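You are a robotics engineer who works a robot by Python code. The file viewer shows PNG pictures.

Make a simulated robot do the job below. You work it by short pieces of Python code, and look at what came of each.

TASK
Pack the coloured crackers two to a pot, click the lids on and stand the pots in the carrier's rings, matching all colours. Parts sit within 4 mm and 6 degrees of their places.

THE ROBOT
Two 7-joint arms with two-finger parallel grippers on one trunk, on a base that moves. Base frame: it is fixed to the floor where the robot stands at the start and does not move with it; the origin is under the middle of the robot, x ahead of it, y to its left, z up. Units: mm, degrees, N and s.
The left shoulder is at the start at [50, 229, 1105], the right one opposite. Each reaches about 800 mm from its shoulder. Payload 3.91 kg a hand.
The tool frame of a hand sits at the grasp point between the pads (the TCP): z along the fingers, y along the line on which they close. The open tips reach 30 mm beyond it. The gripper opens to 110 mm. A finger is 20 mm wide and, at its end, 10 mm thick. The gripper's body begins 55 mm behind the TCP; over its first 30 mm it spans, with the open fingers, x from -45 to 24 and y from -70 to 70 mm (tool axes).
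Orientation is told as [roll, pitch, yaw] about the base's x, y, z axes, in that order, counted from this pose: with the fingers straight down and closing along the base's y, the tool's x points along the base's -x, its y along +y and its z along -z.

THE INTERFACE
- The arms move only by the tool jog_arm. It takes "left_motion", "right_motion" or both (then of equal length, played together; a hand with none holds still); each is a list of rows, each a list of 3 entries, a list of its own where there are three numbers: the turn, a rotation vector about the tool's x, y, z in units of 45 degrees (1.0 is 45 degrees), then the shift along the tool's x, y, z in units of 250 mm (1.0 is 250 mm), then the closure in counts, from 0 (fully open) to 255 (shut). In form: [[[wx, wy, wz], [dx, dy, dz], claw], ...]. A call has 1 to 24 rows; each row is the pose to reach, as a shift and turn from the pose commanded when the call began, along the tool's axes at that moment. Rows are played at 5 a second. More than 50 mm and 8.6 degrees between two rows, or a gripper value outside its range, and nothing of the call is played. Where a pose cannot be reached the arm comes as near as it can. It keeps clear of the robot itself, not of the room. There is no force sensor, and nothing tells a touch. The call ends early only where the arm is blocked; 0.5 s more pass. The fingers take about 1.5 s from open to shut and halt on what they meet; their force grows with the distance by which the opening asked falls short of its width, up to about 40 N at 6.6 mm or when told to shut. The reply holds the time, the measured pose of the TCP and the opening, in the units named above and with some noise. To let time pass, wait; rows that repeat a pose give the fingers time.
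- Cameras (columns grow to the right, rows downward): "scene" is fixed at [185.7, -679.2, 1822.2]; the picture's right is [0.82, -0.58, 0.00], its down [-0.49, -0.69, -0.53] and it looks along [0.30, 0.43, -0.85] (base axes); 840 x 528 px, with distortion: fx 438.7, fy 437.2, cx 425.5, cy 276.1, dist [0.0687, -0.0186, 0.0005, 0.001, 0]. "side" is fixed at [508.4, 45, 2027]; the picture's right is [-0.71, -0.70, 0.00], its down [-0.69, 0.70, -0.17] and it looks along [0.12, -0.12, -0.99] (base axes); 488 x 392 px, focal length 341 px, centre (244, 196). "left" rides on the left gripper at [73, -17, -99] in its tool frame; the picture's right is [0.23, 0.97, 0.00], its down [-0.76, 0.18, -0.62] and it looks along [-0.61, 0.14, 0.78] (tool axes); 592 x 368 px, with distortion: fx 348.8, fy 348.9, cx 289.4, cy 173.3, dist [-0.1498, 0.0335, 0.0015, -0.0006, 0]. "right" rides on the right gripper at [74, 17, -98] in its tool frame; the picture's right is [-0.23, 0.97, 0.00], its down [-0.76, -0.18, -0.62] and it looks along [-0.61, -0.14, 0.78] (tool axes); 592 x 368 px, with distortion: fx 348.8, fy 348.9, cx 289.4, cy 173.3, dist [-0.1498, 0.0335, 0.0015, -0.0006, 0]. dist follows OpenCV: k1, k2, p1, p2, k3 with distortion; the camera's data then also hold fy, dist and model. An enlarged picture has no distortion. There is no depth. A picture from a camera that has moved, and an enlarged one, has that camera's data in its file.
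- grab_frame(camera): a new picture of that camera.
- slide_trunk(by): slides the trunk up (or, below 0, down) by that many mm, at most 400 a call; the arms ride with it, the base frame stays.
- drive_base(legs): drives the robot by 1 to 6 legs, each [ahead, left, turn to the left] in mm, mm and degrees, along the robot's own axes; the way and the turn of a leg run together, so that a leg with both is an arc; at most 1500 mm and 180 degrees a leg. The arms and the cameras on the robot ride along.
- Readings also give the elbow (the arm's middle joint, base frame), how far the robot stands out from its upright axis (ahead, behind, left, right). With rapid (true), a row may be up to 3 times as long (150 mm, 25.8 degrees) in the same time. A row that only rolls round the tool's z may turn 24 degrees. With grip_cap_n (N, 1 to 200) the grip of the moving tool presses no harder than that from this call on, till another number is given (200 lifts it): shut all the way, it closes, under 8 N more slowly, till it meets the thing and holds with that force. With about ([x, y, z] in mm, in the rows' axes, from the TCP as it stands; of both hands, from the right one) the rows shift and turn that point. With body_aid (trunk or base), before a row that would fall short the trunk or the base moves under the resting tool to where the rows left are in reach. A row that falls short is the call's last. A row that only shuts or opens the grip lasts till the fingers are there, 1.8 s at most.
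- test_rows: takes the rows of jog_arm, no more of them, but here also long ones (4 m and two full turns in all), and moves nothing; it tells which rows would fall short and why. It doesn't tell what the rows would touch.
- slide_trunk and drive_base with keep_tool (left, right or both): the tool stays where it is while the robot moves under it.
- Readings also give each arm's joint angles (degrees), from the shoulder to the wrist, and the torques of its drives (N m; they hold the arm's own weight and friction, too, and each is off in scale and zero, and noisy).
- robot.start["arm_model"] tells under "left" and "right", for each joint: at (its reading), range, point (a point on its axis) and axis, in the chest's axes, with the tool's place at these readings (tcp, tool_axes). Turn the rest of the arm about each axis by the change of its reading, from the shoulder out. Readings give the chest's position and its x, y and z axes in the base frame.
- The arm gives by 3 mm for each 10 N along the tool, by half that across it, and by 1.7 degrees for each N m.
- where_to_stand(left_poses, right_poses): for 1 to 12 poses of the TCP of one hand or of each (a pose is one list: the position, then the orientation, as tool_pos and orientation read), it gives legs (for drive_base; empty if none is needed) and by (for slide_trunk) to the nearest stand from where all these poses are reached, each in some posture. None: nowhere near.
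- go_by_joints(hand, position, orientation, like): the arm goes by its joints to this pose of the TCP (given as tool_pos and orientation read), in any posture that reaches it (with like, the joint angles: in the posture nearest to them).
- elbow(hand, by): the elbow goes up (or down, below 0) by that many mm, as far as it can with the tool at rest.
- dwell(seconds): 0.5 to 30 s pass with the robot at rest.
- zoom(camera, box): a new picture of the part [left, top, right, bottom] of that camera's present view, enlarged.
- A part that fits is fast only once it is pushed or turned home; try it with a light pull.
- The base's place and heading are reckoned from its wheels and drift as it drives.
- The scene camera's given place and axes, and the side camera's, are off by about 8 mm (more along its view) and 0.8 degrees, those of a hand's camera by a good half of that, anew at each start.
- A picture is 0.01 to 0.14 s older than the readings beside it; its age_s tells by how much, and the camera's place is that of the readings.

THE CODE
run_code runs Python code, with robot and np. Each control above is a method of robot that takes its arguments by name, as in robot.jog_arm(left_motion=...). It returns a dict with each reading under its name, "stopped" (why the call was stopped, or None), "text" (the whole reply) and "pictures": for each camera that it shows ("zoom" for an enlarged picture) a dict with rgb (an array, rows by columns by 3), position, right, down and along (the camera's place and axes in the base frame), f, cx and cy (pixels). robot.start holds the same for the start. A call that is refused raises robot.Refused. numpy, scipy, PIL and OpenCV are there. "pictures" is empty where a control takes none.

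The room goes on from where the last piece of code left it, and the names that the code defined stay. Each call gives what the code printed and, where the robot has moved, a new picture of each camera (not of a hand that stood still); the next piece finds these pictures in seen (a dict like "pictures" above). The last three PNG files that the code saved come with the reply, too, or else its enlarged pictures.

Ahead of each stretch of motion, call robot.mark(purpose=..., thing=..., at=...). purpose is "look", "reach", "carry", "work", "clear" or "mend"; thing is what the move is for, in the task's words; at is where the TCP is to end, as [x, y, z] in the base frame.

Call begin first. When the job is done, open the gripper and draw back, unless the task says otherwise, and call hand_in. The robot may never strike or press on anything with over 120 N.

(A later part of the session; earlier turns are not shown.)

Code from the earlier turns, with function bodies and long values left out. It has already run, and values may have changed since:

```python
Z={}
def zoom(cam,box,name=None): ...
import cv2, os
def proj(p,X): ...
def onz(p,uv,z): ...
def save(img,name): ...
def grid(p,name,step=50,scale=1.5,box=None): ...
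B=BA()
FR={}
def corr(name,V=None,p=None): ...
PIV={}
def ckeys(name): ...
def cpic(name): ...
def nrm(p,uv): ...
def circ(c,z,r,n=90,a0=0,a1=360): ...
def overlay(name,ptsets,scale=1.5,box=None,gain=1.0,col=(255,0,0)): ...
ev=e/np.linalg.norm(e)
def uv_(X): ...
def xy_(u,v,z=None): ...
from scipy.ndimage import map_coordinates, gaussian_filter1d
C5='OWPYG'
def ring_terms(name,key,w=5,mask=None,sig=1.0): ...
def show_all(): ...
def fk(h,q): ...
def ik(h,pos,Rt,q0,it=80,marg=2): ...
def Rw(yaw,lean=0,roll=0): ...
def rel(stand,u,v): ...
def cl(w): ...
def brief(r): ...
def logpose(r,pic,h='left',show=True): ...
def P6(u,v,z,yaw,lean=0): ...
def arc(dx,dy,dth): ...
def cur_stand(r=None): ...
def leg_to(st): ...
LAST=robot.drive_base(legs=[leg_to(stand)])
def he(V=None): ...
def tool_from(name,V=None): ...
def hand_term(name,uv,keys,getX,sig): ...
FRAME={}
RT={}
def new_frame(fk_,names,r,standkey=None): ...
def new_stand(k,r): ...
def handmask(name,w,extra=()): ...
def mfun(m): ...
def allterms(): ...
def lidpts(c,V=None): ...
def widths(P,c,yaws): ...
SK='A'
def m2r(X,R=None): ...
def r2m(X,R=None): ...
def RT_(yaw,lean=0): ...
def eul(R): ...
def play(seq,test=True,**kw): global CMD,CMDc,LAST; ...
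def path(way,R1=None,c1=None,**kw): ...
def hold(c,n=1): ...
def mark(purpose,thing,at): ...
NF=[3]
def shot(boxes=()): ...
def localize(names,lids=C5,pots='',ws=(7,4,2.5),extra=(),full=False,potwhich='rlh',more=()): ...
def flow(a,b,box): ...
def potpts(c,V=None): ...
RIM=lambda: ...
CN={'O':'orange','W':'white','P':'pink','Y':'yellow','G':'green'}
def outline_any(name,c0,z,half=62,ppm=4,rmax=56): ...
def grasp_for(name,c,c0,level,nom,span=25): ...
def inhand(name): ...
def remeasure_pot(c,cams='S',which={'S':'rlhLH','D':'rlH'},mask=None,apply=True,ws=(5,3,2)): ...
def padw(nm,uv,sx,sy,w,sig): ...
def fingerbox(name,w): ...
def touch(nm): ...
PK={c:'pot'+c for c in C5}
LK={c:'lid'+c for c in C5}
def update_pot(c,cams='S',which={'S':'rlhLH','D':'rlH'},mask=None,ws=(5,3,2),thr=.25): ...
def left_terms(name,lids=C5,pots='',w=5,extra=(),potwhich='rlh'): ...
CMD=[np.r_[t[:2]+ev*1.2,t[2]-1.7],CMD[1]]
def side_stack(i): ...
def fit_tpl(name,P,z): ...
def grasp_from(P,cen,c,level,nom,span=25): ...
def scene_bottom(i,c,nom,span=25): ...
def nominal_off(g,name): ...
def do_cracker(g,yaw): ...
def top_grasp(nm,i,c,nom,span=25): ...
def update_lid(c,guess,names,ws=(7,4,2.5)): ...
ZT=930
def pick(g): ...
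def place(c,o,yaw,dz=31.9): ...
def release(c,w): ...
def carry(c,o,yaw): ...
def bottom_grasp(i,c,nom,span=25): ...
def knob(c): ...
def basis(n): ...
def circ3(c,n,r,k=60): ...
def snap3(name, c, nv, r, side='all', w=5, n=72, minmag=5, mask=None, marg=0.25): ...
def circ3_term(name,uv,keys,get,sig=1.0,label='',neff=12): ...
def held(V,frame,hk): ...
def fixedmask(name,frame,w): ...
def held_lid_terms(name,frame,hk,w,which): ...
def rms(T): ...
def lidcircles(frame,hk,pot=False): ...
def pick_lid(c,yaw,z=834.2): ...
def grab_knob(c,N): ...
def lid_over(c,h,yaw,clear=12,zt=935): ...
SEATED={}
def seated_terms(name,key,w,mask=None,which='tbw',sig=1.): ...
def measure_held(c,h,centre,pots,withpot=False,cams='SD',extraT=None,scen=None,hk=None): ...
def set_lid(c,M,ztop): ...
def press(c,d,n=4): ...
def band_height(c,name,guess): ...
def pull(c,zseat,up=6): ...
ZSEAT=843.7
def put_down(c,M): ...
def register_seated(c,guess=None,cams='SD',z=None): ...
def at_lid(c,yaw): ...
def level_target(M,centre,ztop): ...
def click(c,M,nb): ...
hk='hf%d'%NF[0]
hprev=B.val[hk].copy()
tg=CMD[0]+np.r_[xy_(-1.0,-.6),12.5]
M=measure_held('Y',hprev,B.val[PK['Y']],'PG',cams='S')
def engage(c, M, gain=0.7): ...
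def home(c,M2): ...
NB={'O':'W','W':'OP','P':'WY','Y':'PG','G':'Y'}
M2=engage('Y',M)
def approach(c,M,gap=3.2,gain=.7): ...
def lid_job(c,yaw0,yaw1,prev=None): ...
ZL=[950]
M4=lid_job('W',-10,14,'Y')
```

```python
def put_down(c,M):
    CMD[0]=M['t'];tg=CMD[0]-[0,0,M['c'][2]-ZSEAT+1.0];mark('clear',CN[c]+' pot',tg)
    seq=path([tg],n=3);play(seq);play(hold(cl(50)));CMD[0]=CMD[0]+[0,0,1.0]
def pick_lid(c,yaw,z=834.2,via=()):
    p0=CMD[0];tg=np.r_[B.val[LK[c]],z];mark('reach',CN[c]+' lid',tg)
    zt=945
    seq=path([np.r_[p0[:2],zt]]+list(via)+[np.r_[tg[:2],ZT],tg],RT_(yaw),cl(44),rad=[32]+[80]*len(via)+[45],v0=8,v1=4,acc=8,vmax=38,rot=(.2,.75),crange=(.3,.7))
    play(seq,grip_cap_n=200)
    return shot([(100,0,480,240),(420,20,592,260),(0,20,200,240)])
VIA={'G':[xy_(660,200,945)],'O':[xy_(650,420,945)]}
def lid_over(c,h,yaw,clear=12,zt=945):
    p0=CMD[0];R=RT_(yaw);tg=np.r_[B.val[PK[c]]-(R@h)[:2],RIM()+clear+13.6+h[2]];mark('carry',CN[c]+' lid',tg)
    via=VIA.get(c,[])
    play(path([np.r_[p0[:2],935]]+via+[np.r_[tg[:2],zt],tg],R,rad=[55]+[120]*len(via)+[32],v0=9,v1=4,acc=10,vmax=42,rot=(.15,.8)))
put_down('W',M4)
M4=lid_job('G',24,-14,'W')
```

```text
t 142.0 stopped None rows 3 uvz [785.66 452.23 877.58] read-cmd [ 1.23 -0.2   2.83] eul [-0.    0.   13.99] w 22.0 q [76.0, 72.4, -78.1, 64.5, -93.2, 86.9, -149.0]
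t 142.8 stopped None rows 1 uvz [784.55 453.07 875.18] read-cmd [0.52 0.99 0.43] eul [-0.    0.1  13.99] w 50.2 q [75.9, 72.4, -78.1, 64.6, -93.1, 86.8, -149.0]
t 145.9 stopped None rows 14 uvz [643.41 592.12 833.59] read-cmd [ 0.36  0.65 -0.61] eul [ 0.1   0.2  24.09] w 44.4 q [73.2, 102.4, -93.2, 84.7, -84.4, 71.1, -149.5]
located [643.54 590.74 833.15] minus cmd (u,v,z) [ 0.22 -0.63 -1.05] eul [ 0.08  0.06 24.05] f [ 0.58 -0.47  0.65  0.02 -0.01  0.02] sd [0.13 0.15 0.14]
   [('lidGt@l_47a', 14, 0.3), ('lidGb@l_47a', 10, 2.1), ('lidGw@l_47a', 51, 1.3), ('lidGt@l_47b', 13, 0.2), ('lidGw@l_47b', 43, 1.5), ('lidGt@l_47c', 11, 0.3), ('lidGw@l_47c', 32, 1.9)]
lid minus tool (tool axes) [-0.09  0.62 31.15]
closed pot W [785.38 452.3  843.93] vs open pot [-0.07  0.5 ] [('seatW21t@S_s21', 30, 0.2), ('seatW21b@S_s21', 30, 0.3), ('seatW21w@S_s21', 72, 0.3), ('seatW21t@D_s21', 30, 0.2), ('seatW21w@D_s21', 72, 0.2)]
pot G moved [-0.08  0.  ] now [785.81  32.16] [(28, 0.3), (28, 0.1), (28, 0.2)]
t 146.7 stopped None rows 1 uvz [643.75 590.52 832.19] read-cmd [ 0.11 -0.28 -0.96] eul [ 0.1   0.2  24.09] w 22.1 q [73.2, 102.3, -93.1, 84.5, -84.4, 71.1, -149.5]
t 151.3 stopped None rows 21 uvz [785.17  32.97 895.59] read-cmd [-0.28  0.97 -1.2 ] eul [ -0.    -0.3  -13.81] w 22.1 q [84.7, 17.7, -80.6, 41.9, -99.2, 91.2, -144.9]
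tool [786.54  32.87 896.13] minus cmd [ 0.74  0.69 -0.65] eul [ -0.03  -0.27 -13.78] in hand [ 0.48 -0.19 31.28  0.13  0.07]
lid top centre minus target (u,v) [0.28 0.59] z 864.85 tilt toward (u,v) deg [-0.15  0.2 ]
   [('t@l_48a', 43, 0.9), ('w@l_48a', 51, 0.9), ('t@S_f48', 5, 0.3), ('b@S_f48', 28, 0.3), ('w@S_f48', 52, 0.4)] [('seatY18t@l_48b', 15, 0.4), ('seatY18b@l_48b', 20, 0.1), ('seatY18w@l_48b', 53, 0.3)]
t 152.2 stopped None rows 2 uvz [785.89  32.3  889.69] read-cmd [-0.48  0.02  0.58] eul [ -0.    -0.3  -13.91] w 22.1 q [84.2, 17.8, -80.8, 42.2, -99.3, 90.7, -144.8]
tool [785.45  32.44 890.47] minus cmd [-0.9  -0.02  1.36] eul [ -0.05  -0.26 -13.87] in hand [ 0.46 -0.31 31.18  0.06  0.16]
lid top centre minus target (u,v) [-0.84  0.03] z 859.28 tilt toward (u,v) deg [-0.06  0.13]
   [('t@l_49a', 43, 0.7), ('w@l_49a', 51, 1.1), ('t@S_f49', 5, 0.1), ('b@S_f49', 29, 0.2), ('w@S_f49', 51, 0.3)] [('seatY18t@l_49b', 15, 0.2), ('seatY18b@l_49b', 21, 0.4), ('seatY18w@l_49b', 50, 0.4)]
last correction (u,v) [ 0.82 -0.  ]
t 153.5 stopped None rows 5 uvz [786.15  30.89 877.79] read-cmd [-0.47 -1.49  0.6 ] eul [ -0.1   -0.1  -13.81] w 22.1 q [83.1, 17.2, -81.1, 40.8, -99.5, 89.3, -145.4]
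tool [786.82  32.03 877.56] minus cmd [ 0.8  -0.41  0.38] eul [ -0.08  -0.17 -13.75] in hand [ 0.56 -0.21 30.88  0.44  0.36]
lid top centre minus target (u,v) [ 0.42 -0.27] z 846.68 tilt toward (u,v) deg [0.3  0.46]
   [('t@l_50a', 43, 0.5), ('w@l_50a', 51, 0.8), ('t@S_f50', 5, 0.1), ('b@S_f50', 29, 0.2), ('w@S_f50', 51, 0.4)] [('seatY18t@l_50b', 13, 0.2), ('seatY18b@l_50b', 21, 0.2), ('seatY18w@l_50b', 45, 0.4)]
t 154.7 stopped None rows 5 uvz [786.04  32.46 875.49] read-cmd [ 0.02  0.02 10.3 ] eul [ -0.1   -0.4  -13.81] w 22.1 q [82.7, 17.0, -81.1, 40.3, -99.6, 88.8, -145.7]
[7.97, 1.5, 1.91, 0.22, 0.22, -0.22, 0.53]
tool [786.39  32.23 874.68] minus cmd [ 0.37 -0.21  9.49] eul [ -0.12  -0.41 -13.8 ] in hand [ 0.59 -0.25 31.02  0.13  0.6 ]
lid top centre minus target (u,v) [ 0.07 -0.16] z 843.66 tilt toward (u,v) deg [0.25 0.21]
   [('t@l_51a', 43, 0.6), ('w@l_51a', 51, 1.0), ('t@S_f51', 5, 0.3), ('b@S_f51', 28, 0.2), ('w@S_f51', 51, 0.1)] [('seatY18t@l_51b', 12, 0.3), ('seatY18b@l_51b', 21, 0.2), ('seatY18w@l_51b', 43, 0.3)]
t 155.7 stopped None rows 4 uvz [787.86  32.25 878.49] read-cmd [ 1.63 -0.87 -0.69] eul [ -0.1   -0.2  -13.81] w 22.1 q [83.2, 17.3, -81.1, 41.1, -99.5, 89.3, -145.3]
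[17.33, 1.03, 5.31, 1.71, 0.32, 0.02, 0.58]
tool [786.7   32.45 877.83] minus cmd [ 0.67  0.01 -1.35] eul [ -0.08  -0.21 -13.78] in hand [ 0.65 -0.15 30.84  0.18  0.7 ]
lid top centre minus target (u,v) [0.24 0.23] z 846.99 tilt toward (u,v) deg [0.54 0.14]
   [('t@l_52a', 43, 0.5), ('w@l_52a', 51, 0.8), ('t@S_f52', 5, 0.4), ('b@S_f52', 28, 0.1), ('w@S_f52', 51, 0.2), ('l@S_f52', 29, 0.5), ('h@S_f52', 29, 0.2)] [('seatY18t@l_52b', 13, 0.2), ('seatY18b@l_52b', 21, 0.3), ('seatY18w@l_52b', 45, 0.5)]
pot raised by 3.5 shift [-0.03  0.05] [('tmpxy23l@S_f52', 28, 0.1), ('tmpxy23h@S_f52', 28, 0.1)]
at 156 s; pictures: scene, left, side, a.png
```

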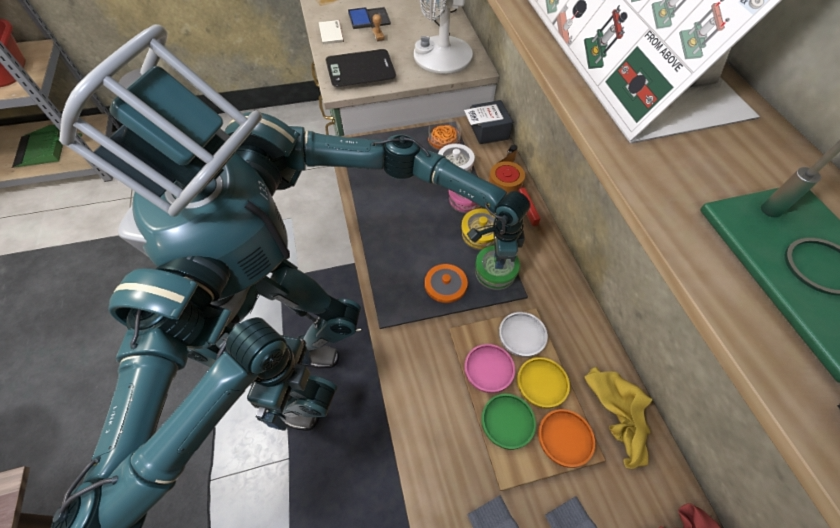

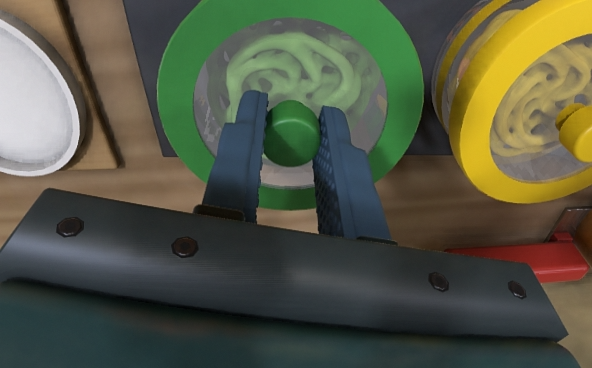

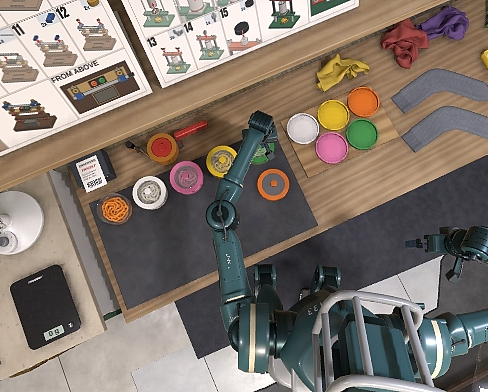

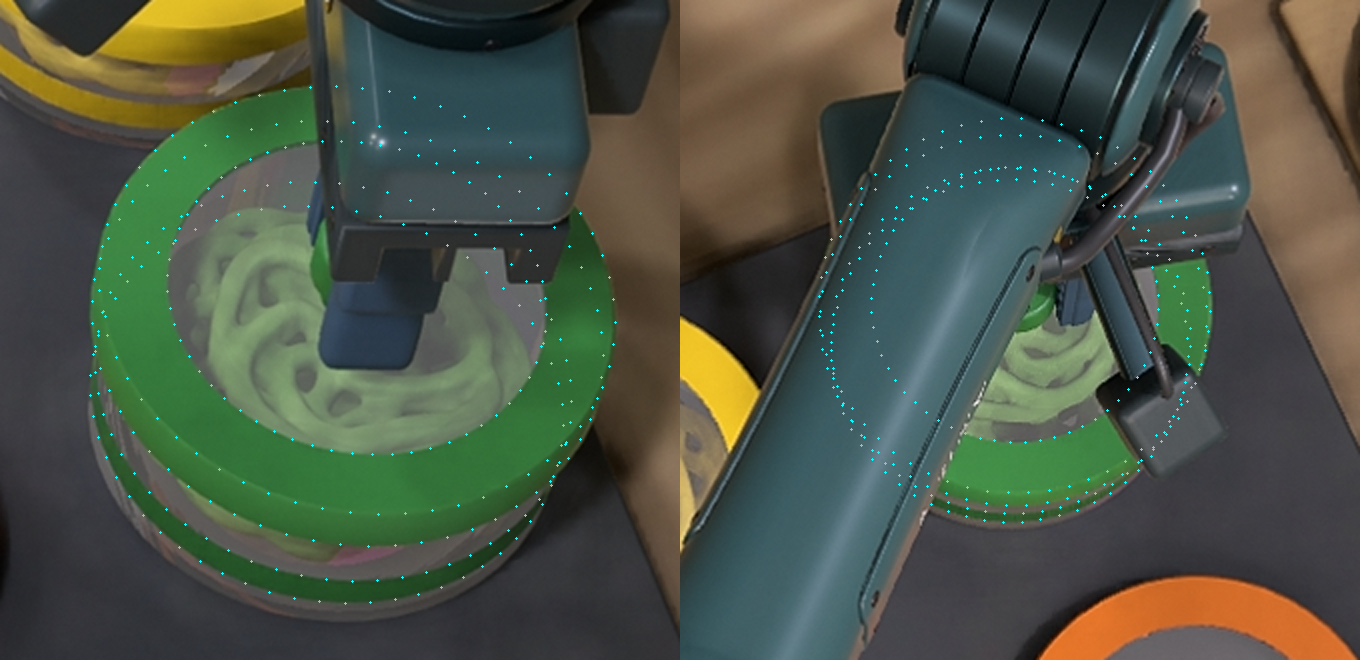

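```python
def snap_line(name,A,Bp,w=5,n=60,mask=None,minmag=8):
    p=cpic(name);im=p['rgb'].astype(np.float32);X=np.linspace(A,Bp,n);ok=((X-p['position'])@p['along'])>30;X=X[ok]
    if not len(X): return np.zeros((0,2))
    u=proj(p,X);t=proj(p,X+(Bp-A)/np.linalg.norm(Bp-A))-u;t/=np.linalg.norm(t,axis=1)[:,None];nn=np.c_[t[:,1],-t[:,0]]
    s=np.arange(-w-2,w+2.01,.25);out=[];H,W=im.shape[:2]
    for ui,ti,ni in zip(u,t,nn):
        if not(w+4<ui[0]<W-w-5 and w+4<ui[1]<H-w-5) or (mask is not None and mask(ui)): continue
        P=ui[None,None]+s[:,None,None]*ni+np.arange(-3,4)[None,:,None]*ti
        pr=np.stack([map_coordinates(im[...,ch],[P[...,1],P[...,0]],order=1).mean(1) for ch in range(3)],1)
        g=np.linalg.norm(gaussian_filter1d(pr,2.8,axis=0,order=1,mode='nearest'),axis=1)*4;g[np.abs(s)>w]=0;j=g.argmax()
        if g[j]>minmag and abs(s[j])<w-.3: out.append(ui+ni*s[j])
    return np.array(out).reshape(-1,2)
def line_term(name,uv,keys,get,sig=1.):
    n=nrm(Z[name],uv);f=Z[name]['f']
    def fn(V):
        pos,R=corr(name,V);A,Bp=get(V);l=np.cross(R@(A-pos),R@(Bp-pos));return n@l/np.hypot(l[0],l[1])*f/sig
    return ('line@'+name,ckeys(name)+keys,fn,min(1,6/len(uv)))
m_=lambda k:uv_(B.val[k])[0]
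B.add('edgeF',[m_('matFL')[0],m_('matFL')[0]],[2,2]);B.add('edgeL',[m_('matFL')[1],m_('matFL')[1]],[2,2])
EDG={'edgeF':lambda V:(xy_(V['edgeF'][0],400,788.3),xy_(V['edgeF'][1],672,788.3)),'edgeL':lambda V:(xy_(600,V['edgeL'][0],788.3),xy_(842,V['edgeL'][1],788.3))}
def edge_terms(n,w,mask):
    T=[]
    for k,g_ in EDG.items():
        uv=snap_line(n,*g_(B.val),w=w,mask=mask)
        if len(uv)>3: T.append(line_term(n,uv,[k],g_))
    return T
for w in (7,4,2.5):
    T=[]
    for fr in ('l_16','l_18','l_20','l_24'):
        for s_ in 'bc': T+=edge_terms(fr+s_,w,mfun(handmask(fr+s_,FRAME[FR[fr][0]]['w'])))
    B.solve(T,iters=5,verbose=False,fixed=[k for k in B.val if k not in EDG])
print(B.val['edgeF'],B.val['edgeL'],rms(T))
_mh=measure_held
def measure_held(c,h,centre,pots,withpot=False,cams='SD',extraT=None):
    if c=='O' and extraT is None and centre@ev>400: extraT=edge_terms;cams='SD'
    return _mh(c,h,centre,pots,withpot,cams,extraT)
def fixedmask(name,frame,w):
    t,R=tool_from(frame);p=cpic(name);H,W=p['rgb'].shape[:2];m=np.zeros((H,W),np.uint8)
    bx=lambda xs,ys,zs:np.array([[x,y,z] for x in xs for y in ys for z in zs],float)
    for X in (bx((-11,11),(-w/2-16,w/2+16),(31,-55)),bx((-25,25),(-58,58),(-52,-105)),bx((-48,0),(-25,25),(-60,-110)),bx((68,104),(-38,-2),(-92,-128)),bx((30,80),(-22,-5),(-115,-135)),np.vstack([circ([0,0],z,44,16) for z in (-105,-235)])):
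        cv2.fillConvexPoly(m,cv2.convexHull(proj(p,t+X@R.T).astype(np.int32)),1)
    q=FRAME[FR[frame][0]]['r'];el=r2m(q['left_elbow']);wr=t-R[:,2]*190
    cv2.fillConvexPoly(m,cv2.convexHull(proj(p,np.vstack([circ(c_[:2],c_[2],38,16) for c_ in (el,wr)])).astype(np.int32)),1)
    return m
put_down('G',M4)
N=at_lid('O',-10)
register_seated('G');update_pot('O','SD',which={'S':'rH','D':'rl'})
h=grab_knob('O',N);lid_over('O',h,29,clear=11,zt=945)
M=measure_held('O',h,B.val[PK['O']],'W')
```

```text
[849.76 849.91] [680.67 681.1 ] [('line@l_16b', 21, 0.2), ('line@l_16b', 26, 0.0), ('line@l_16c', 8, 0.6), ('line@l_18b', 22, 0.1), ('line@l_18b', 26, 0.0), ('line@l_18c', 7, 0.4), ('line@l_20b', 11, 0.0), ('line@l_20b', 36, 0.0), ('line@l_20c', 23, 0.1), ('line@l_24b', 10, 0.2), ('line@l_24b', 34, 0.0), ('line@l_24c', 22, 0.3)]
t 156.6 stopped None rows 3 uvz [787.01  32.98 874.59] read-cmd [0.49 0.37 1.05] eul [ -0.1   -0.2  -13.81] w 22.1 q [82.9, 17.4, -81.2, 41.1, -99.5, 89.0, -145.4]
t 157.4 stopped None rows 1 uvz [787.1   33.02 874.69] read-cmd [0.59 0.37 1.15] eul [ -0.1   -0.2  -13.81] w 50.2 q [82.9, 17.4, -81.2, 41.0, -99.5, 89.0, -145.5]
t 160.3 stopped None rows 12 uvz [643.34  30.5  834.19] read-cmd [-0.96 -1.25 -0.01] eul [-0.2  -0.2  -9.91] w 44.4 q [75.2, 31.5, -83.4, 86.9, -102.6, 87.9, -110.0]
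located [643.68  31.54 834.65] minus cmd (u,v,z) [-0.08 -0.48  0.45] eul [ -0.09  -0.28 -10.01] f [-0.11  0.55  0.65 -0.06 -0.09  0.06] sd [0.13 0.15 0.14]
   [('lidOt@l_53a', 14, 0.4), ('lidOb@l_53a', 8, 2.3), ('lidOw@l_53a', 52, 0.5), ('lidOt@l_53b', 14, 0.4), ('lidOw@l_53b', 43, 0.5), ('lidOt@l_53c', 10, 0.3), ('lidOw@l_53c', 32, 0.6)]
lid minus tool (tool axes) [ 0.17  0.53 32.65]
closed pot G [786.21  33.01 843.61] vs open pot [0.33 0.85] [('seatG24t@S_s24', 30, 0.2), ('seatG24b@S_s24', 28, 0.3), ('seatG24w@S_s24', 72, 0.5), ('seatG24t@D_s24', 30, 0.4), ('seatG24w@D_s24', 72, 0.3)]
pot O moved [-0.   -0.05] now [785.4  591.55] [(28, 0.3), (26, 0.1), (27, 0.1), (27, 0.2)]
t 161.0 stopped None rows 1 uvz [643.34  30.5  833.99] read-cmd [-0.7  -0.83 -0.66] eul [-0.2  -0.3  -9.91] w 22.4 q [75.2, 31.5, -83.4, 86.9, -102.6, 87.9, -110.0]
t 165.8 stopped None rows 21 uvz [785.6  592.68 896.38] read-cmd [ 0.42  0.9  -1.9 ] eul [ 0.1   0.1  28.99] w 22.4 q [77.0, 72.3, -72.8, 37.6, -96.1, 89.9, -161.1]
tool [785.2  591.46 896.49] minus cmd [-0.35 -0.23 -1.79] eul [-0.05  0.19 28.95] in hand [ 0.21 -0.07 32.41 -0.03  0.38]
lid top centre minus target (u,v) [-0.43 -0.39] z 864.07 tilt toward (u,v) deg [0.49 0.29]
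   [('t@l_54a', 42, 0.6), ('w@l_54a', 51, 0.6), ('t@S_f54', 18, 0.2), ('b@S_f54', 28, 0.2), ('w@S_f54', 55, 0.3), ('w@D_f54', 15, 0.4)] [('line@l_54b', 23, 0.2), ('seatW21t@l_54c', 4, 0.8), ('seatW21b@l_54c', 7, 0.6), ('line@l_54c', 8, 0.5)]
at 166 s; pictures: scene, left, side, a.png
```

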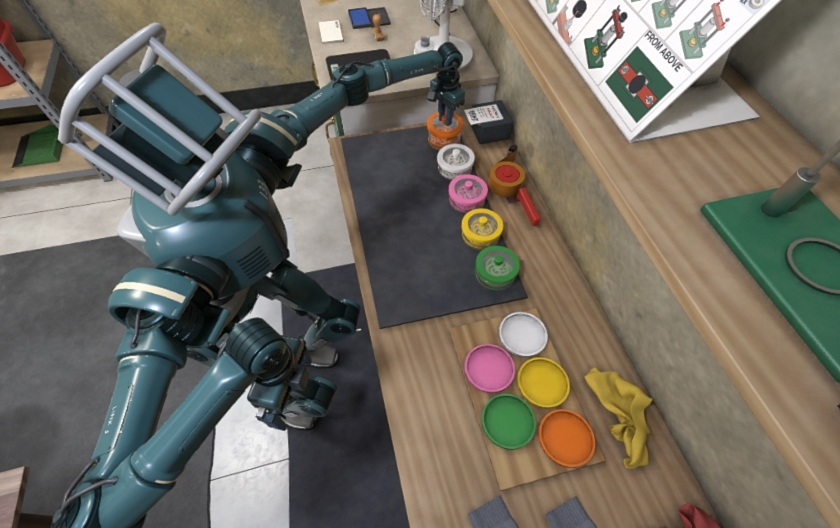

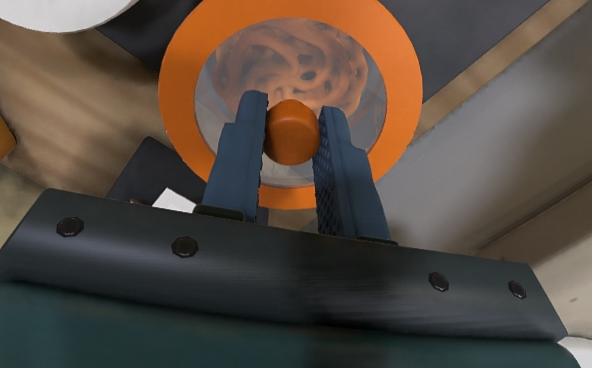

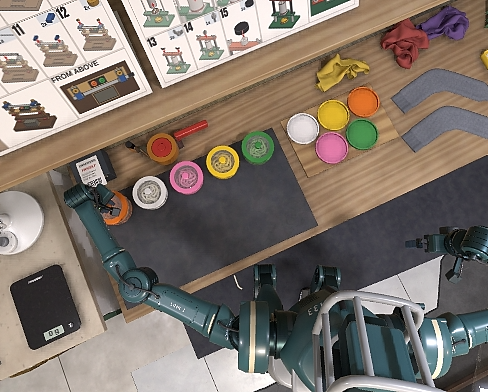

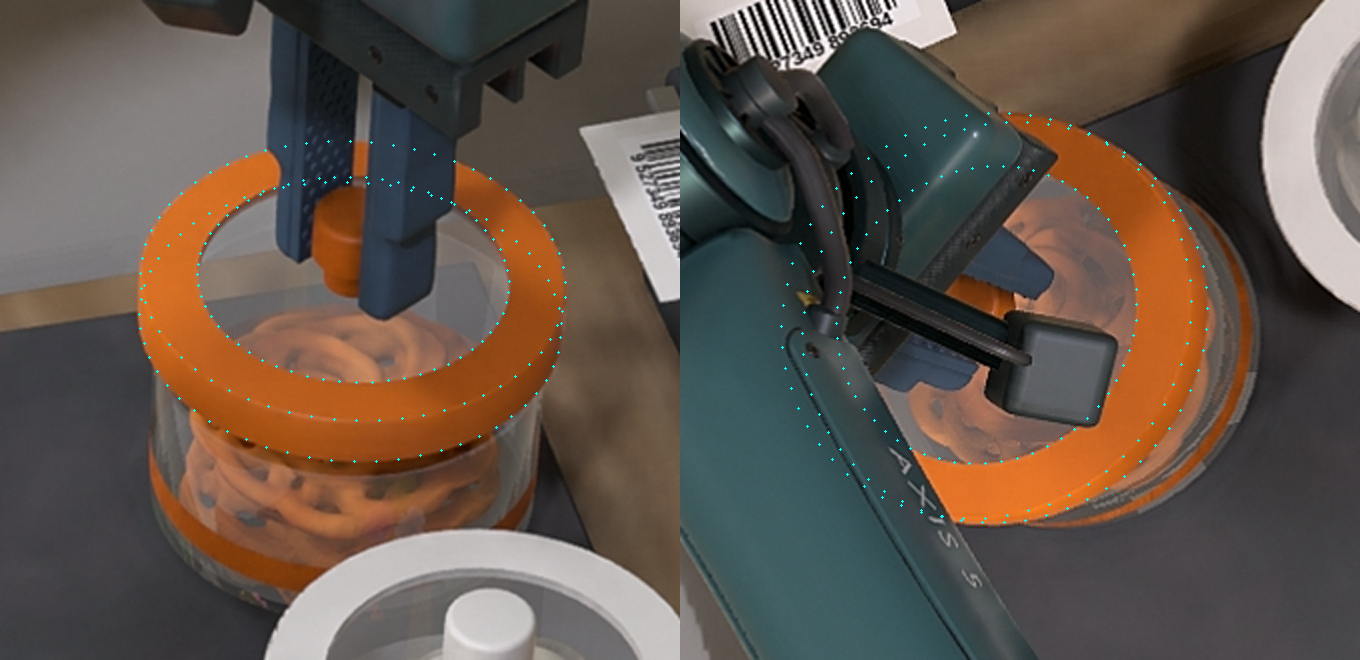

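```python
M=approach('O',M,gap=3.5,gain=.5)
err=np.linalg.norm((M['c']-M['n']*12)[:2]-B.val[PK['O']]);assert err<1.6 and M['c'][2]>855,'check alignment'
M2=engage('O',M,gain=.55)
M4=home('O',M2)
```

```text
t 166.5 stopped None rows 2 uvz [785.78 592.   890.88] read-cmd [0.46 0.18 0.34] eul [ 0.1   0.2  28.99] w 22.4 q [76.2, 72.2, -72.8, 37.4, -95.7, 89.2, -161.2]
tool [785.08 591.78 891.19] minus cmd [-0.34  0.13  0.64] eul [-0.03  0.17 29.  ] in hand [ 0.21 -0.09 32.26 -0.03  0.51]
lid top centre minus target (u,v) [-0.54 -0.06] z 858.93 tilt toward (u,v) deg [0.59 0.33]
   [('t@l_55a', 42, 0.7), ('w@l_55a', 51, 0.4), ('t@S_f55', 18, 0.3), ('b@S_f55', 29, 0.1), ('w@S_f55', 55, 0.2), ('w@D_f55', 15, 0.3)] [('line@l_55b', 23, 0.2), ('seatW21b@l_55c', 6, 0.6), ('seatW21w@l_55c', 4, 0.6), ('line@l_55c', 7, 0.3)]
last correction (u,v) [0.67 0.13]
t 168.0 stopped None rows 5 uvz [785.   592.32 878.18] read-cmd [-0.24  0.6  -0.07] eul [ 0.1   0.2  28.99] w 22.4 q [74.3, 71.5, -72.8, 36.5, -94.6, 87.5, -161.5]
tool [785.99 591.14 878.06] minus cmd [ 0.55 -0.71 -0.19] eul [ 0.08  0.13 29.  ] in hand [ 0.22 -0.08 32.32 -0.    0.49]
lid top centre minus target (u,v) [ 0.35 -0.64] z 845.74 tilt toward (u,v) deg [0.58 0.23]
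   [('t@l_56a', 42, 0.5), ('w@l_56a', 51, 0.5), ('t@S_f56', 18, 0.2), ('b@S_f56', 28, 0.1), ('w@S_f56', 55, 0.3), ('w@D_f56', 15, 0.3)] [('line@l_56b', 26, 0.2), ('seatW21b@l_56c', 6, 1.2), ('seatW21w@l_56c', 8, 0.3), ('line@l_56c', 9, 0.1)]
t 169.1 stopped None rows 5 uvz [785.16 591.41 875.88] read-cmd [-0.44 -0.3   9.63] eul [-0.2  -0.2  28.99] w 22.4 q [73.6, 71.2, -72.6, 35.6, -94.3, 86.7, -162.0]
[1.41, 2.22, 1.03, 1.07, 0.41, -0.26, 0.62]
tool [785.52 591.29 876.16] minus cmd [ 0.07 -0.56  9.91] eul [-0.19 -0.19 29.05] in hand [ 0.23 -0.09 32.26  0.02  0.53]
lid top centre minus target (u,v) [ 0.1  -0.54] z 843.91 tilt toward (u,v) deg [0.2  0.34]
   [('t@l_57a', 42, 0.5), ('w@l_57a', 51, 0.5), ('t@S_f57', 18, 0.2), ('b@S_f57', 29, 0.1), ('w@S_f57', 55, 0.2), ('w@D_f57', 15, 0.4)] [('line@l_57b', 27, 0.0), ('seatW21b@l_57c', 6, 1.2), ('seatW21w@l_57c', 8, 0.2), ('line@l_57c', 8, 0.0)]
t 170.1 stopped None rows 4 uvz [784.46 593.07 879.48] read-cmd [-0.45  1.5  -1.18] eul [ 0.    0.1  29.09] w 22.4 q [74.7, 71.5, -72.7, 36.1, -95.1, 87.9, -161.8]
[8.49, 5.55, 5.23, 1.37, 0.33, 0.06, 0.57]
tool [786.26 592.23 880.33] minus cmd [ 0.81  0.38 -0.33] eul [ 0.05  0.14 29.01] in hand [ 0.18 -0.05 32.5  -0.11  0.43]
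lid top centre minus target (u,v) [0.63 0.48] z 847.83 tilt toward (u,v) deg [0.58 0.14]
   [('t@l_58a', 42, 0.6), ('w@l_58a', 51, 0.5), ('t@S_f58', 18, 0.3), ('b@S_f58', 29, 0.1), ('w@S_f58', 55, 0.2), ('l@S_f58', 21, 0.1), ('h@S_f58', 23, 0.2), ('w@D_f58', 14, 0.5)] [('line@l_58b', 26, 0.8), ('seatW21b@l_58c', 6, 0.8), ('seatW21w@l_58c', 6, 0.3), ('line@l_58c', 8, 0.1)]
pot raised by 4.0 shift [ 0.06 -0.02] [('tmpxy26l@S_f58', 21, 0.2), ('tmpxy26h@S_f58', 22, 0.1)]
at 170 s; pictures: scene, left, side, a.png
```

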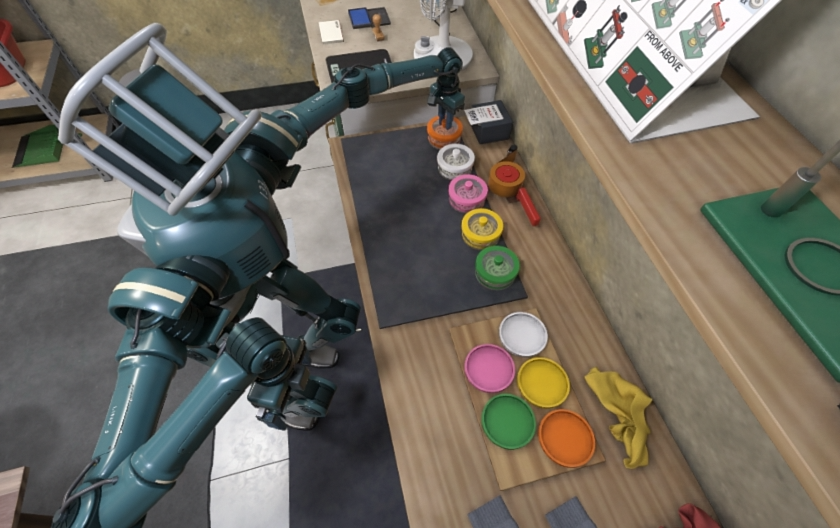

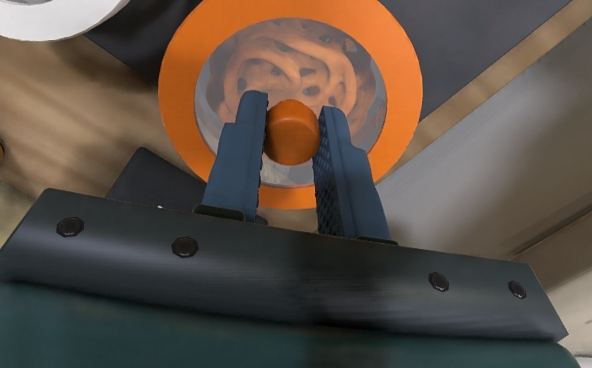

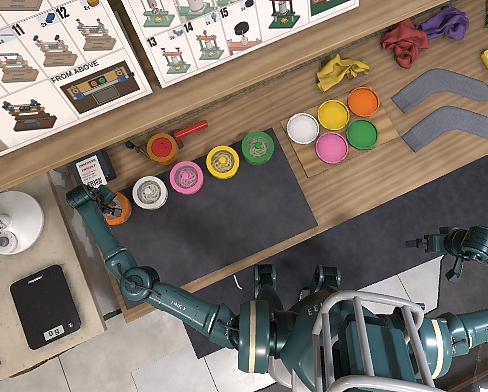

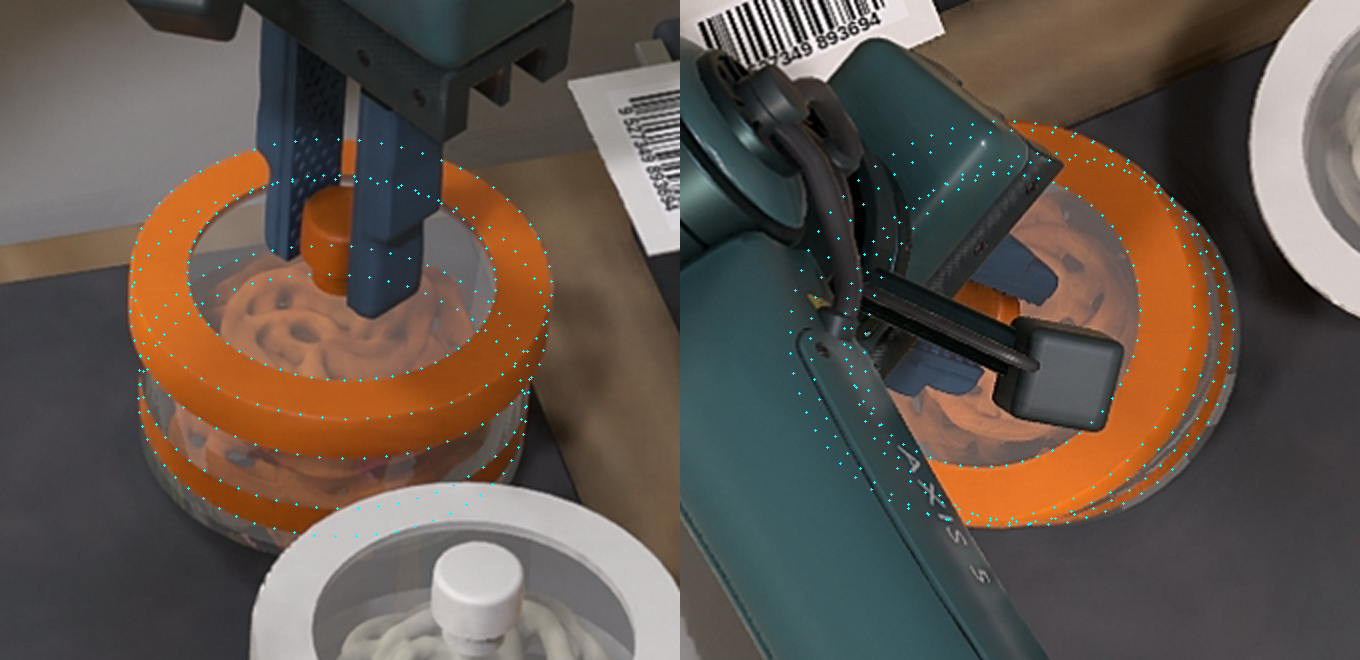

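```python
Z['r_4']=robot.grab_frame(camera='right')['pictures']['right']
zoom('right',[0,0,260,260],'r_4z');grid(Z['r_4z'],'a.png',50,2)
print('baseboard',uv_(onz(cpic('r_4'),[(0,108),(85,183)],0)))
print('rug edge',uv_(onz(cpic('r_4'),[(98,0),(12,112)],0)))
zoom('scene',[0,380,420,528],'s_back');grid(Z['s_back'],'b.png',50,1.5)
zoom('side',[330,120,488,392],'d_right');save(Z['d_right']['rgb'],'c.png')
for c in C5: print(c,uv_(B.val['ring'+c])[0])
print(B.val['ringS'],B.val['zc'])
```

```text
baseboard [[  -88.73 -1515.41     0.  ]
 [  376.42 -1572.53     0.  ]]
rug edge [[  -29.81  -837.2      0.  ]
 [  -42.06 -1490.47     0.  ]]
O [ 802.11 -420.1 ]
W [ 796.9  -160.36]
P [ 685.29 -227.52]
Y [ 799.49 -290.24]
G [ 687.89 -357.45]
[12.73 60.93 56.22] [785.87]
at 170 s; pictures: a.png, b.png, c.png
```

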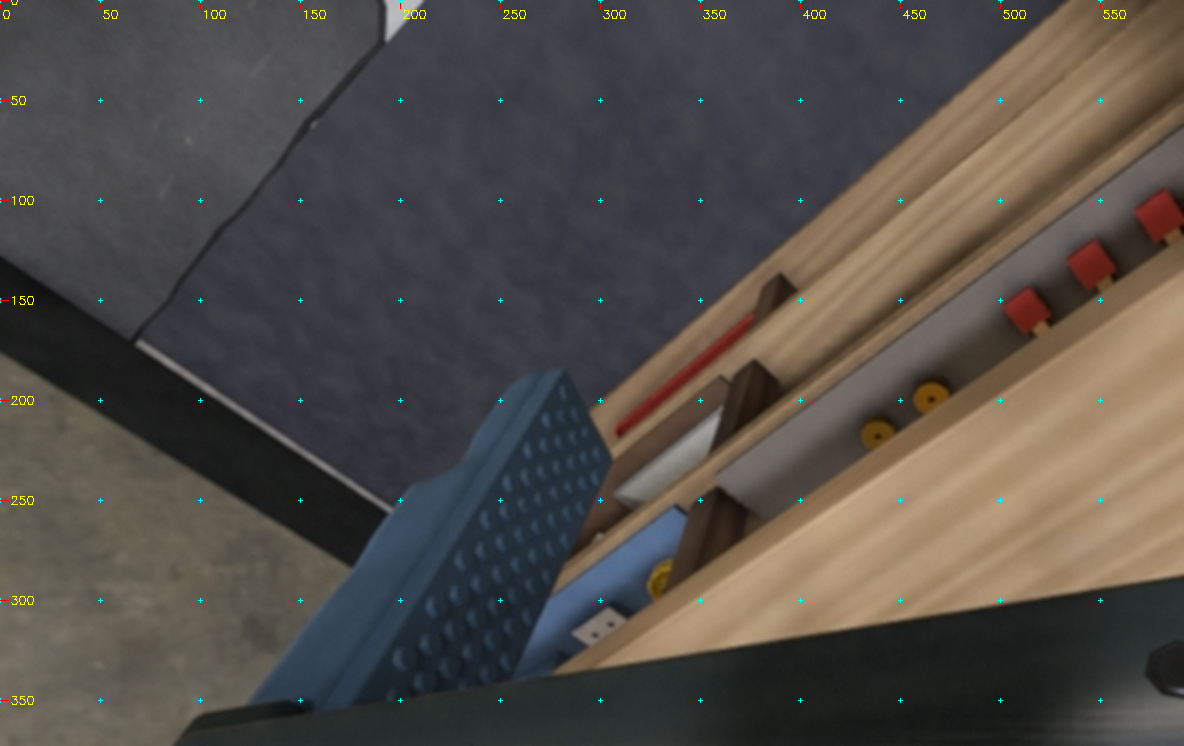

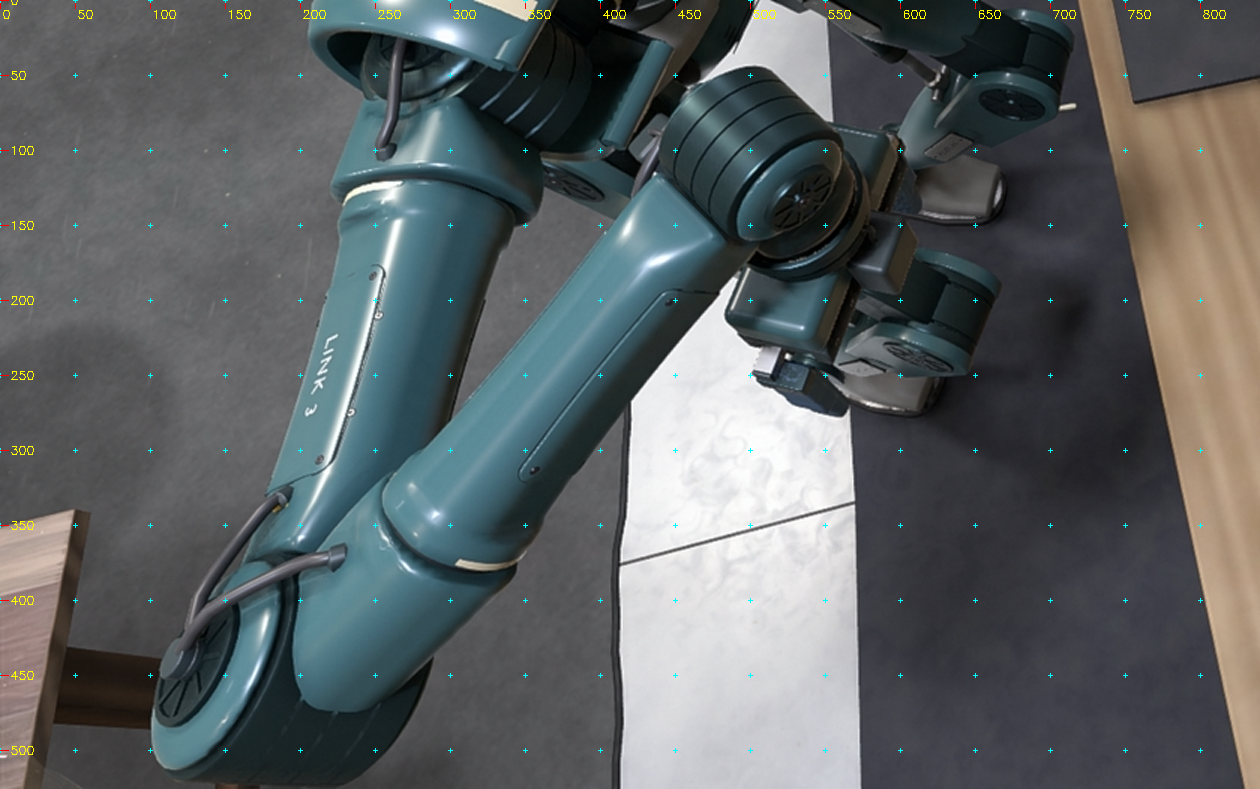

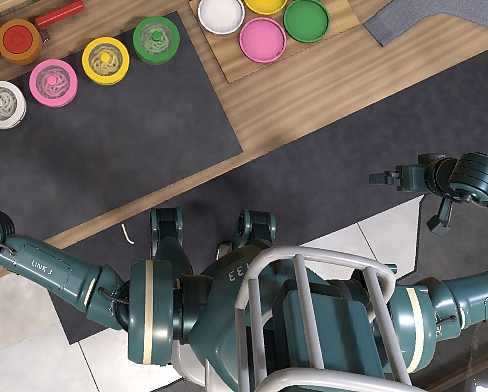

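```python
print('foot of table behind',uv_(onz(cpic('s_raw0'),[(115,523)],0)))
for z in (650,750,850): print(z,uv_(onz(cpic('s_back'),[(55,340),(45,432)],z)).round())
print('left knee',[uv_(onz(cpic('d_right'),[(151,209),(182,207)],z)).round() for z in (430,480)])
zoom('scene',[310,285,390,355],'s_knee');grid(Z['s_knee'],'a.png',50,1)
# shelf fronts: two right-camera views
for nm,pts in (('r_4z',[(295,205),(530,0)]),('r_4z',[(378,180),(592,35)]),('r_4z',[(350,235),(592,52)])):
    print([uv_(onz(cpic(nm),pts,z))[:,:2].round().tolist() for z in (100,300,550)])
def best(stand,u,v,z,lean=0,show=True):
    x,y=rel(stand,u,v);b=np.degrees(np.arctan2(y-229,x-50));yaw=b+(4 if lean else 0)
    q,e,el=ik('left',np.array([x,y,z-1107]),Rw(yaw,lean),[80,35,-75,80,-90,100,-130]);
    p,R,pts,_=fk('left',q);print((u,v,z),'lean',lean,'yaw',round(yaw+stand[2]),'err',round(e,1),'dist',round(np.linalg.norm(pts[5]-pts[1])),q.round())
st=(140,-335,-25.7)
for a in ((802,-420,875,0),(802,-420,930,0),(786,33,875,0),(688,-357,875,0),(786,171,875,20),(799,-290,875,20),(786,171,875,15)): best(st,*a)
st=(132,-60,-25.7);print()
for a in ((785,312,875,0),(685,-227,875,0),(785,452,875,20),(797,-160,875,20)): best(st,*a)
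```

```text
foot of table behind [[-578.99 -202.87    0.  ]]
650 [[-432. -154.  650.]
 [-422. -257.  650.]]
750 [[-359. -188.  750.]
 [-350. -282.  750.]]
850 [[-286. -223.  850.]
 [-278. -308.  850.]]
left knee [array([[392., 207., 430.],
       [358., 114., 430.]]), array([[393., 208., 480.],
       [361., 117., 480.]])]
[[[443.0, -998.0], [428.0, -196.0]], [[399.0, -851.0], [387.0, -200.0]], [[344.0, -667.0], [336.0, -206.0]]]
[[[534.0, -754.0], [572.0, -125.0]], [[473.0, -653.0], [504.0, -143.0]], [[396.0, -527.0], [418.0, -165.0]]]
[[[614.0, -953.0], [603.0, -142.0]], [[538.0, -814.0], [529.0, -157.0]], [[443.0, -642.0], [437.0, -175.0]]]
(802, -420, 875) lean 0 yaw -28 err 0.0 dist 585 [  82.   18.  -79.   41. -101.   90. -159.]
(802, -420, 930) lean 0 yaw -28 err 0.1 dist 584 [  87.   18.  -78.   42. -100.   95. -159.]
(786, 33, 875) lean 0 yaw 20 err 0.0 dist 536 [  71.   77.  -73.   65.  -93.   87. -147.]
(688, -357, 875) lean 0 yaw -27 err 0.1 dist 455 [  76.   43.  -78.   91. -100.   93. -134.]
(786, 171, 875) lean 20 yaw 37 err 0.0 dist 534 [  68.   90.  -79.   66.  -99.   65. -138.]
(799, -290, 875) lean 20 yaw -11 err 0.0 dist 471 [  75.   52.  -78.   87. -114.   77. -130.]
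(786, 171, 875) lean 15 yaw 37 err 0.0 dist 549 [  68.   87.  -77.   60.  -96.   70. -143.]

(785, 312, 875) lean 0 yaw 20 err 0.0 dist 544 [  72.   76.  -73.   62.  -93.   87. -148.]
(685, -227, 875) lean 0 yaw -41 err 0.0 dist 541 [  80.   16.  -81.   63. -101.   92. -148.]
(785, 452, 875) lean 20 yaw 37 err 0.0 dist 543 [  68.   88.  -78.   62.  -99.   65. -140.]
(797, -160, 875) lean 20 yaw -25 err 0.0 dist 531 [  78.   29.  -79.   67. -114.   75. -140.]
at 170 s; pictures: a.png
```

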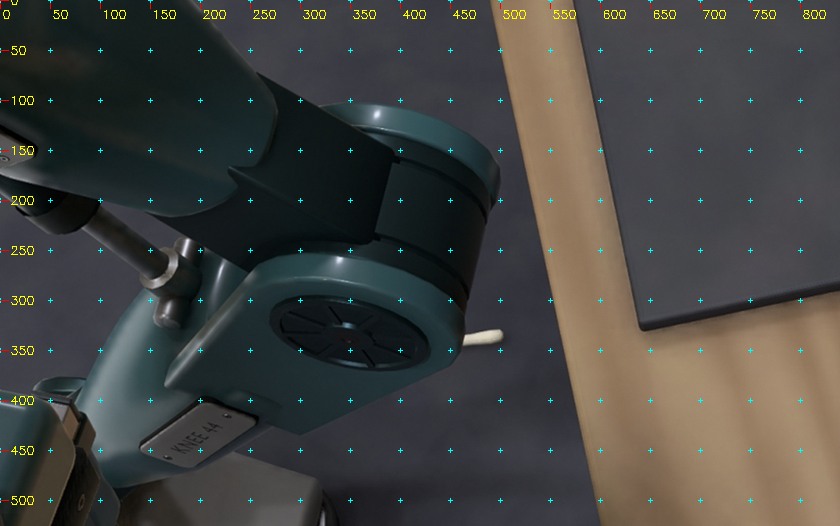

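```python
CMD[0]=M4['t'];HO=M4['h'].copy()
tg=xy_(620,540,950)
mark('carry','orange pot',np.r_[B.val['ringO'],880])
play(path([np.r_[CMD[0][:2],950],tg],RT_(15),rad=55,v0=8,v1=8,acc=7,vmax=32))
def drive_to(st,key):
    global LAST,SK
    c=cur_stand();e=B.val[SK];true=np.r_[uv_(r2m(LAST['chest position']))[0,:2],c[2]+e[5]]
    d=rel(true,st[0],st[1]);lg=arc(d[0],d[1],st[2]-true[2]);print('from',true,'leg',np.round(lg,1))
    LAST=robot.drive_base(legs=[lg]);print(LAST['text'].split('\n')[-1],LAST['stopped'],cur_stand(),LAST['robot x, y, heading'],LAST['left_gripper_width'])
    Q=cv2.Rodrigues(np.radians(e[3:]))[0];cp=np.array(LAST['chest position']);shift=r2m(cp)-cp
    B.add(key,np.r_[shift,0,0,e[5]],[8,8,.05,.01,.01,.8]);PIV[key]=cp;SK=key
drive_to((140,-350,-25.2),'B1')
```

```text
t 172.8 stopped None rows 11 uvz [617.89 540.99 950.89] read-cmd [-1.58  1.71  0.89] eul [ 0.1   0.2  14.99] w 22.4 q [79.3, 108.4, -76.6, 99.8, -86.1, 92.9, -147.8]
from [126.77 119.38 -25.23] leg [ 211.9 -419.     0. ]
chest axes: [[0.6804, -0.7329, 0.0001], [0.7329, 0.6804, -0.0004], [0.0003, 0.0004, 1.0]] None [ 139.04 -354.76  -25.  ] [-2.6, -380.2, -46.9] 22.4
at 177 s; pictures: scene, right, left, side
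```

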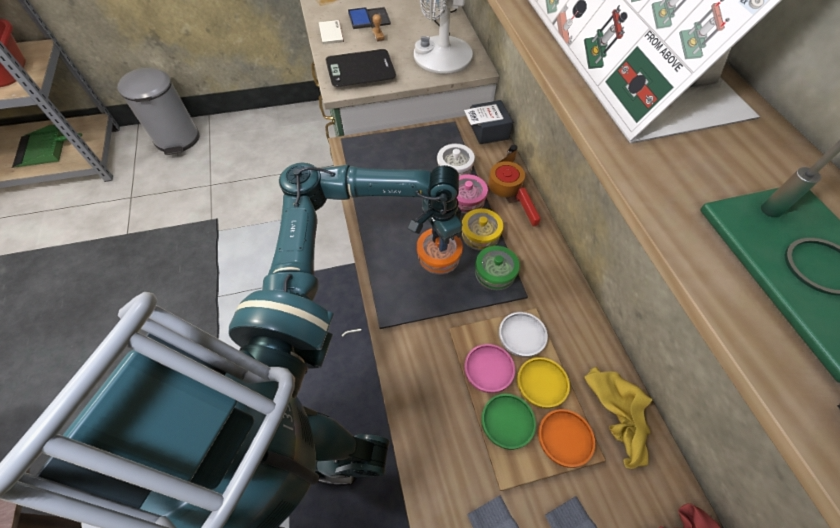

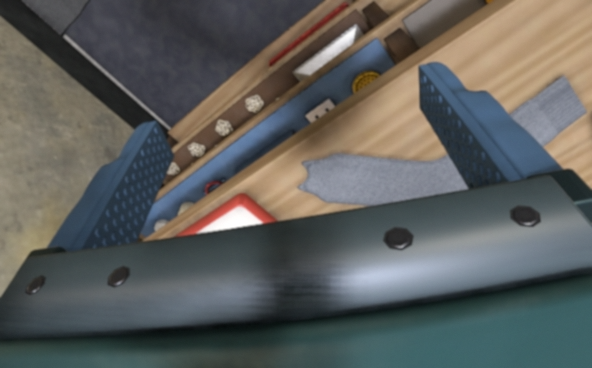

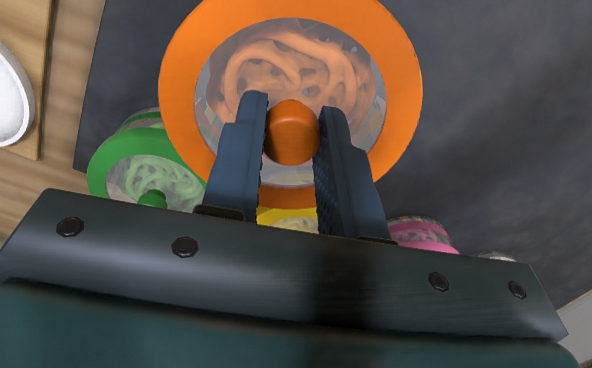

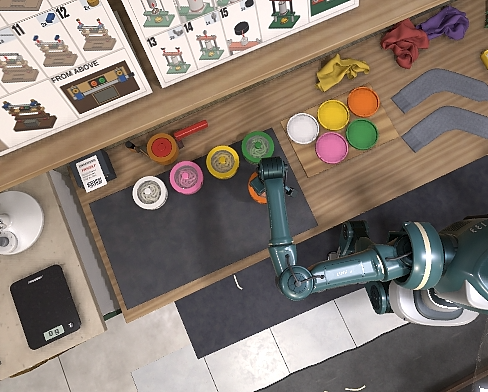

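```python
def edge_score(name,X):
    p=cpic(name);key='_g'
    if key not in Z[name]:
        im=cv2.GaussianBlur(p['rgb'].astype(np.float32),(0,0),1.2);g=np.sqrt((cv2.Sobel(im,-1,1,0)**2+cv2.Sobel(im,-1,0,1)**2).sum(2));Z[name][key]=cv2.GaussianBlur(np.sqrt(g),(0,0),1.)
    u=proj(p,X);return map_coordinates(Z[name][key],[u[:,1],u[:,0]],order=1,cval=0).mean()
def register_stand(h,pots,rings,withpot=True):
    N=shot([(100,0,480,240),(400,0,592,260),(0,0,220,240)]);fk_=FR[N[0]][0];hk='h'+fk_;B.add(hk,h,[2,2,2,2,2])
    c3,_=held(B.val,N[0],hk);u,v=proj(cpic('s_raw0'),c3-[0,0,20])[0].round().astype(int).tolist();nm='S_'+fk_;zoom('scene',[u-70,v-44,u+70,v+44],nm)
    X=np.vstack(lidcircles(N[0],hk)[:2]);sc_=[(edge_score(nm,X+[dx,dy,0]),dx,dy) for dx in np.arange(-20,20.1,1) for dy in np.arange(-20,20.1,1)]
    s_,dx,dy=max(sc_);print('coarse',dx,dy,s_);B.val[SK][:2]+=[dx,dy]
    disc=[np.vstack([circ(h[:2],z,61,24) for z in (h[2]-1,h[2]+58)])]
    for w in (9,6,4,2.5):
        T=held_lid_terms(N[1],N[0],hk,w,'tw')+held_lid_terms(nm,N[0],hk,w,'tbwlh')
        for n in N[2:]:
            m=mfun(handmask(n,FRAME[fk_]['w'],disc))
            for p in pots: T+=seated_terms(n,SEATED[p],w,m)
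            for p in rings: T+=ring_terms(n,'ring'+p,w=min(w,4),mask=m)
        B.solve(T+[RT[fk_]],iters=6,verbose=False,fixed=[k for k in B.val if k not in (fk_,hk,SK)])
    print(SK,B.val[SK],B.sd[SK],'in hand',B.val[hk],rms(T))
    save(np.hstack([overlay(nm,lidcircles(N[0],hk,True),1,box=[230,70,610,443],col=(0,255,255)),overlay(N[3],scenecircles(),1,col=(0,255,255))]),'a.png')
    return N,hk
def scenecircles():
    V=B.val;L=V['lidS'];G=V['ringS'];out=[]
    for k in SEATED.values(): out+=[circ(V[k],V[k][2],L[1],60),circ(V[k],V[k][2],L[2],60)]
    for c in C5: out+=[circ(V['ring'+c],V['zc'][0]+G[0],G[1],60),circ(V['ring'+c],V['zc'][0]+G[0],G[2],60)]
    return out
N,hk=register_stand(HO,'GYP','W')
t,R=tool_from(N[0]);print(uv_(t),eul(R),'true stand',uv_(r2m(LAST['chest position'])))
```

```text
coarse 5.0 3.0 9.859916
B1 [ 3.86  5.81 -0.    0.    0.   -0.05] [0.61 1.04 0.05 0.01 0.01 0.08] in hand [ 0.17 -0.16 32.23 -0.13  0.55] [('t@l_59a', 42, 0.6), ('w@l_59a', 51, 0.4), ('t@S_f59', 6, 0.2), ('b@S_f59', 29, 0.3), ('w@S_f59', 51, 0.1), ('l@S_f59', 29, 0.3), ('h@S_f59', 29, 0.1), ('seatG24b@l_59c', 11, 0.4), ('seatG24w@l_59c', 20, 0.4), ('ringWo@l_59c', 31, 0.1), ('ringWi@l_59c', 31, 0.1)]
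[[632.34  74.9  949.15]] [ 0.12  0.2  15.3 ] true stand [[ 140.42 -347.92 1105.3 ]]
at 177 s; pictures: a.png
```

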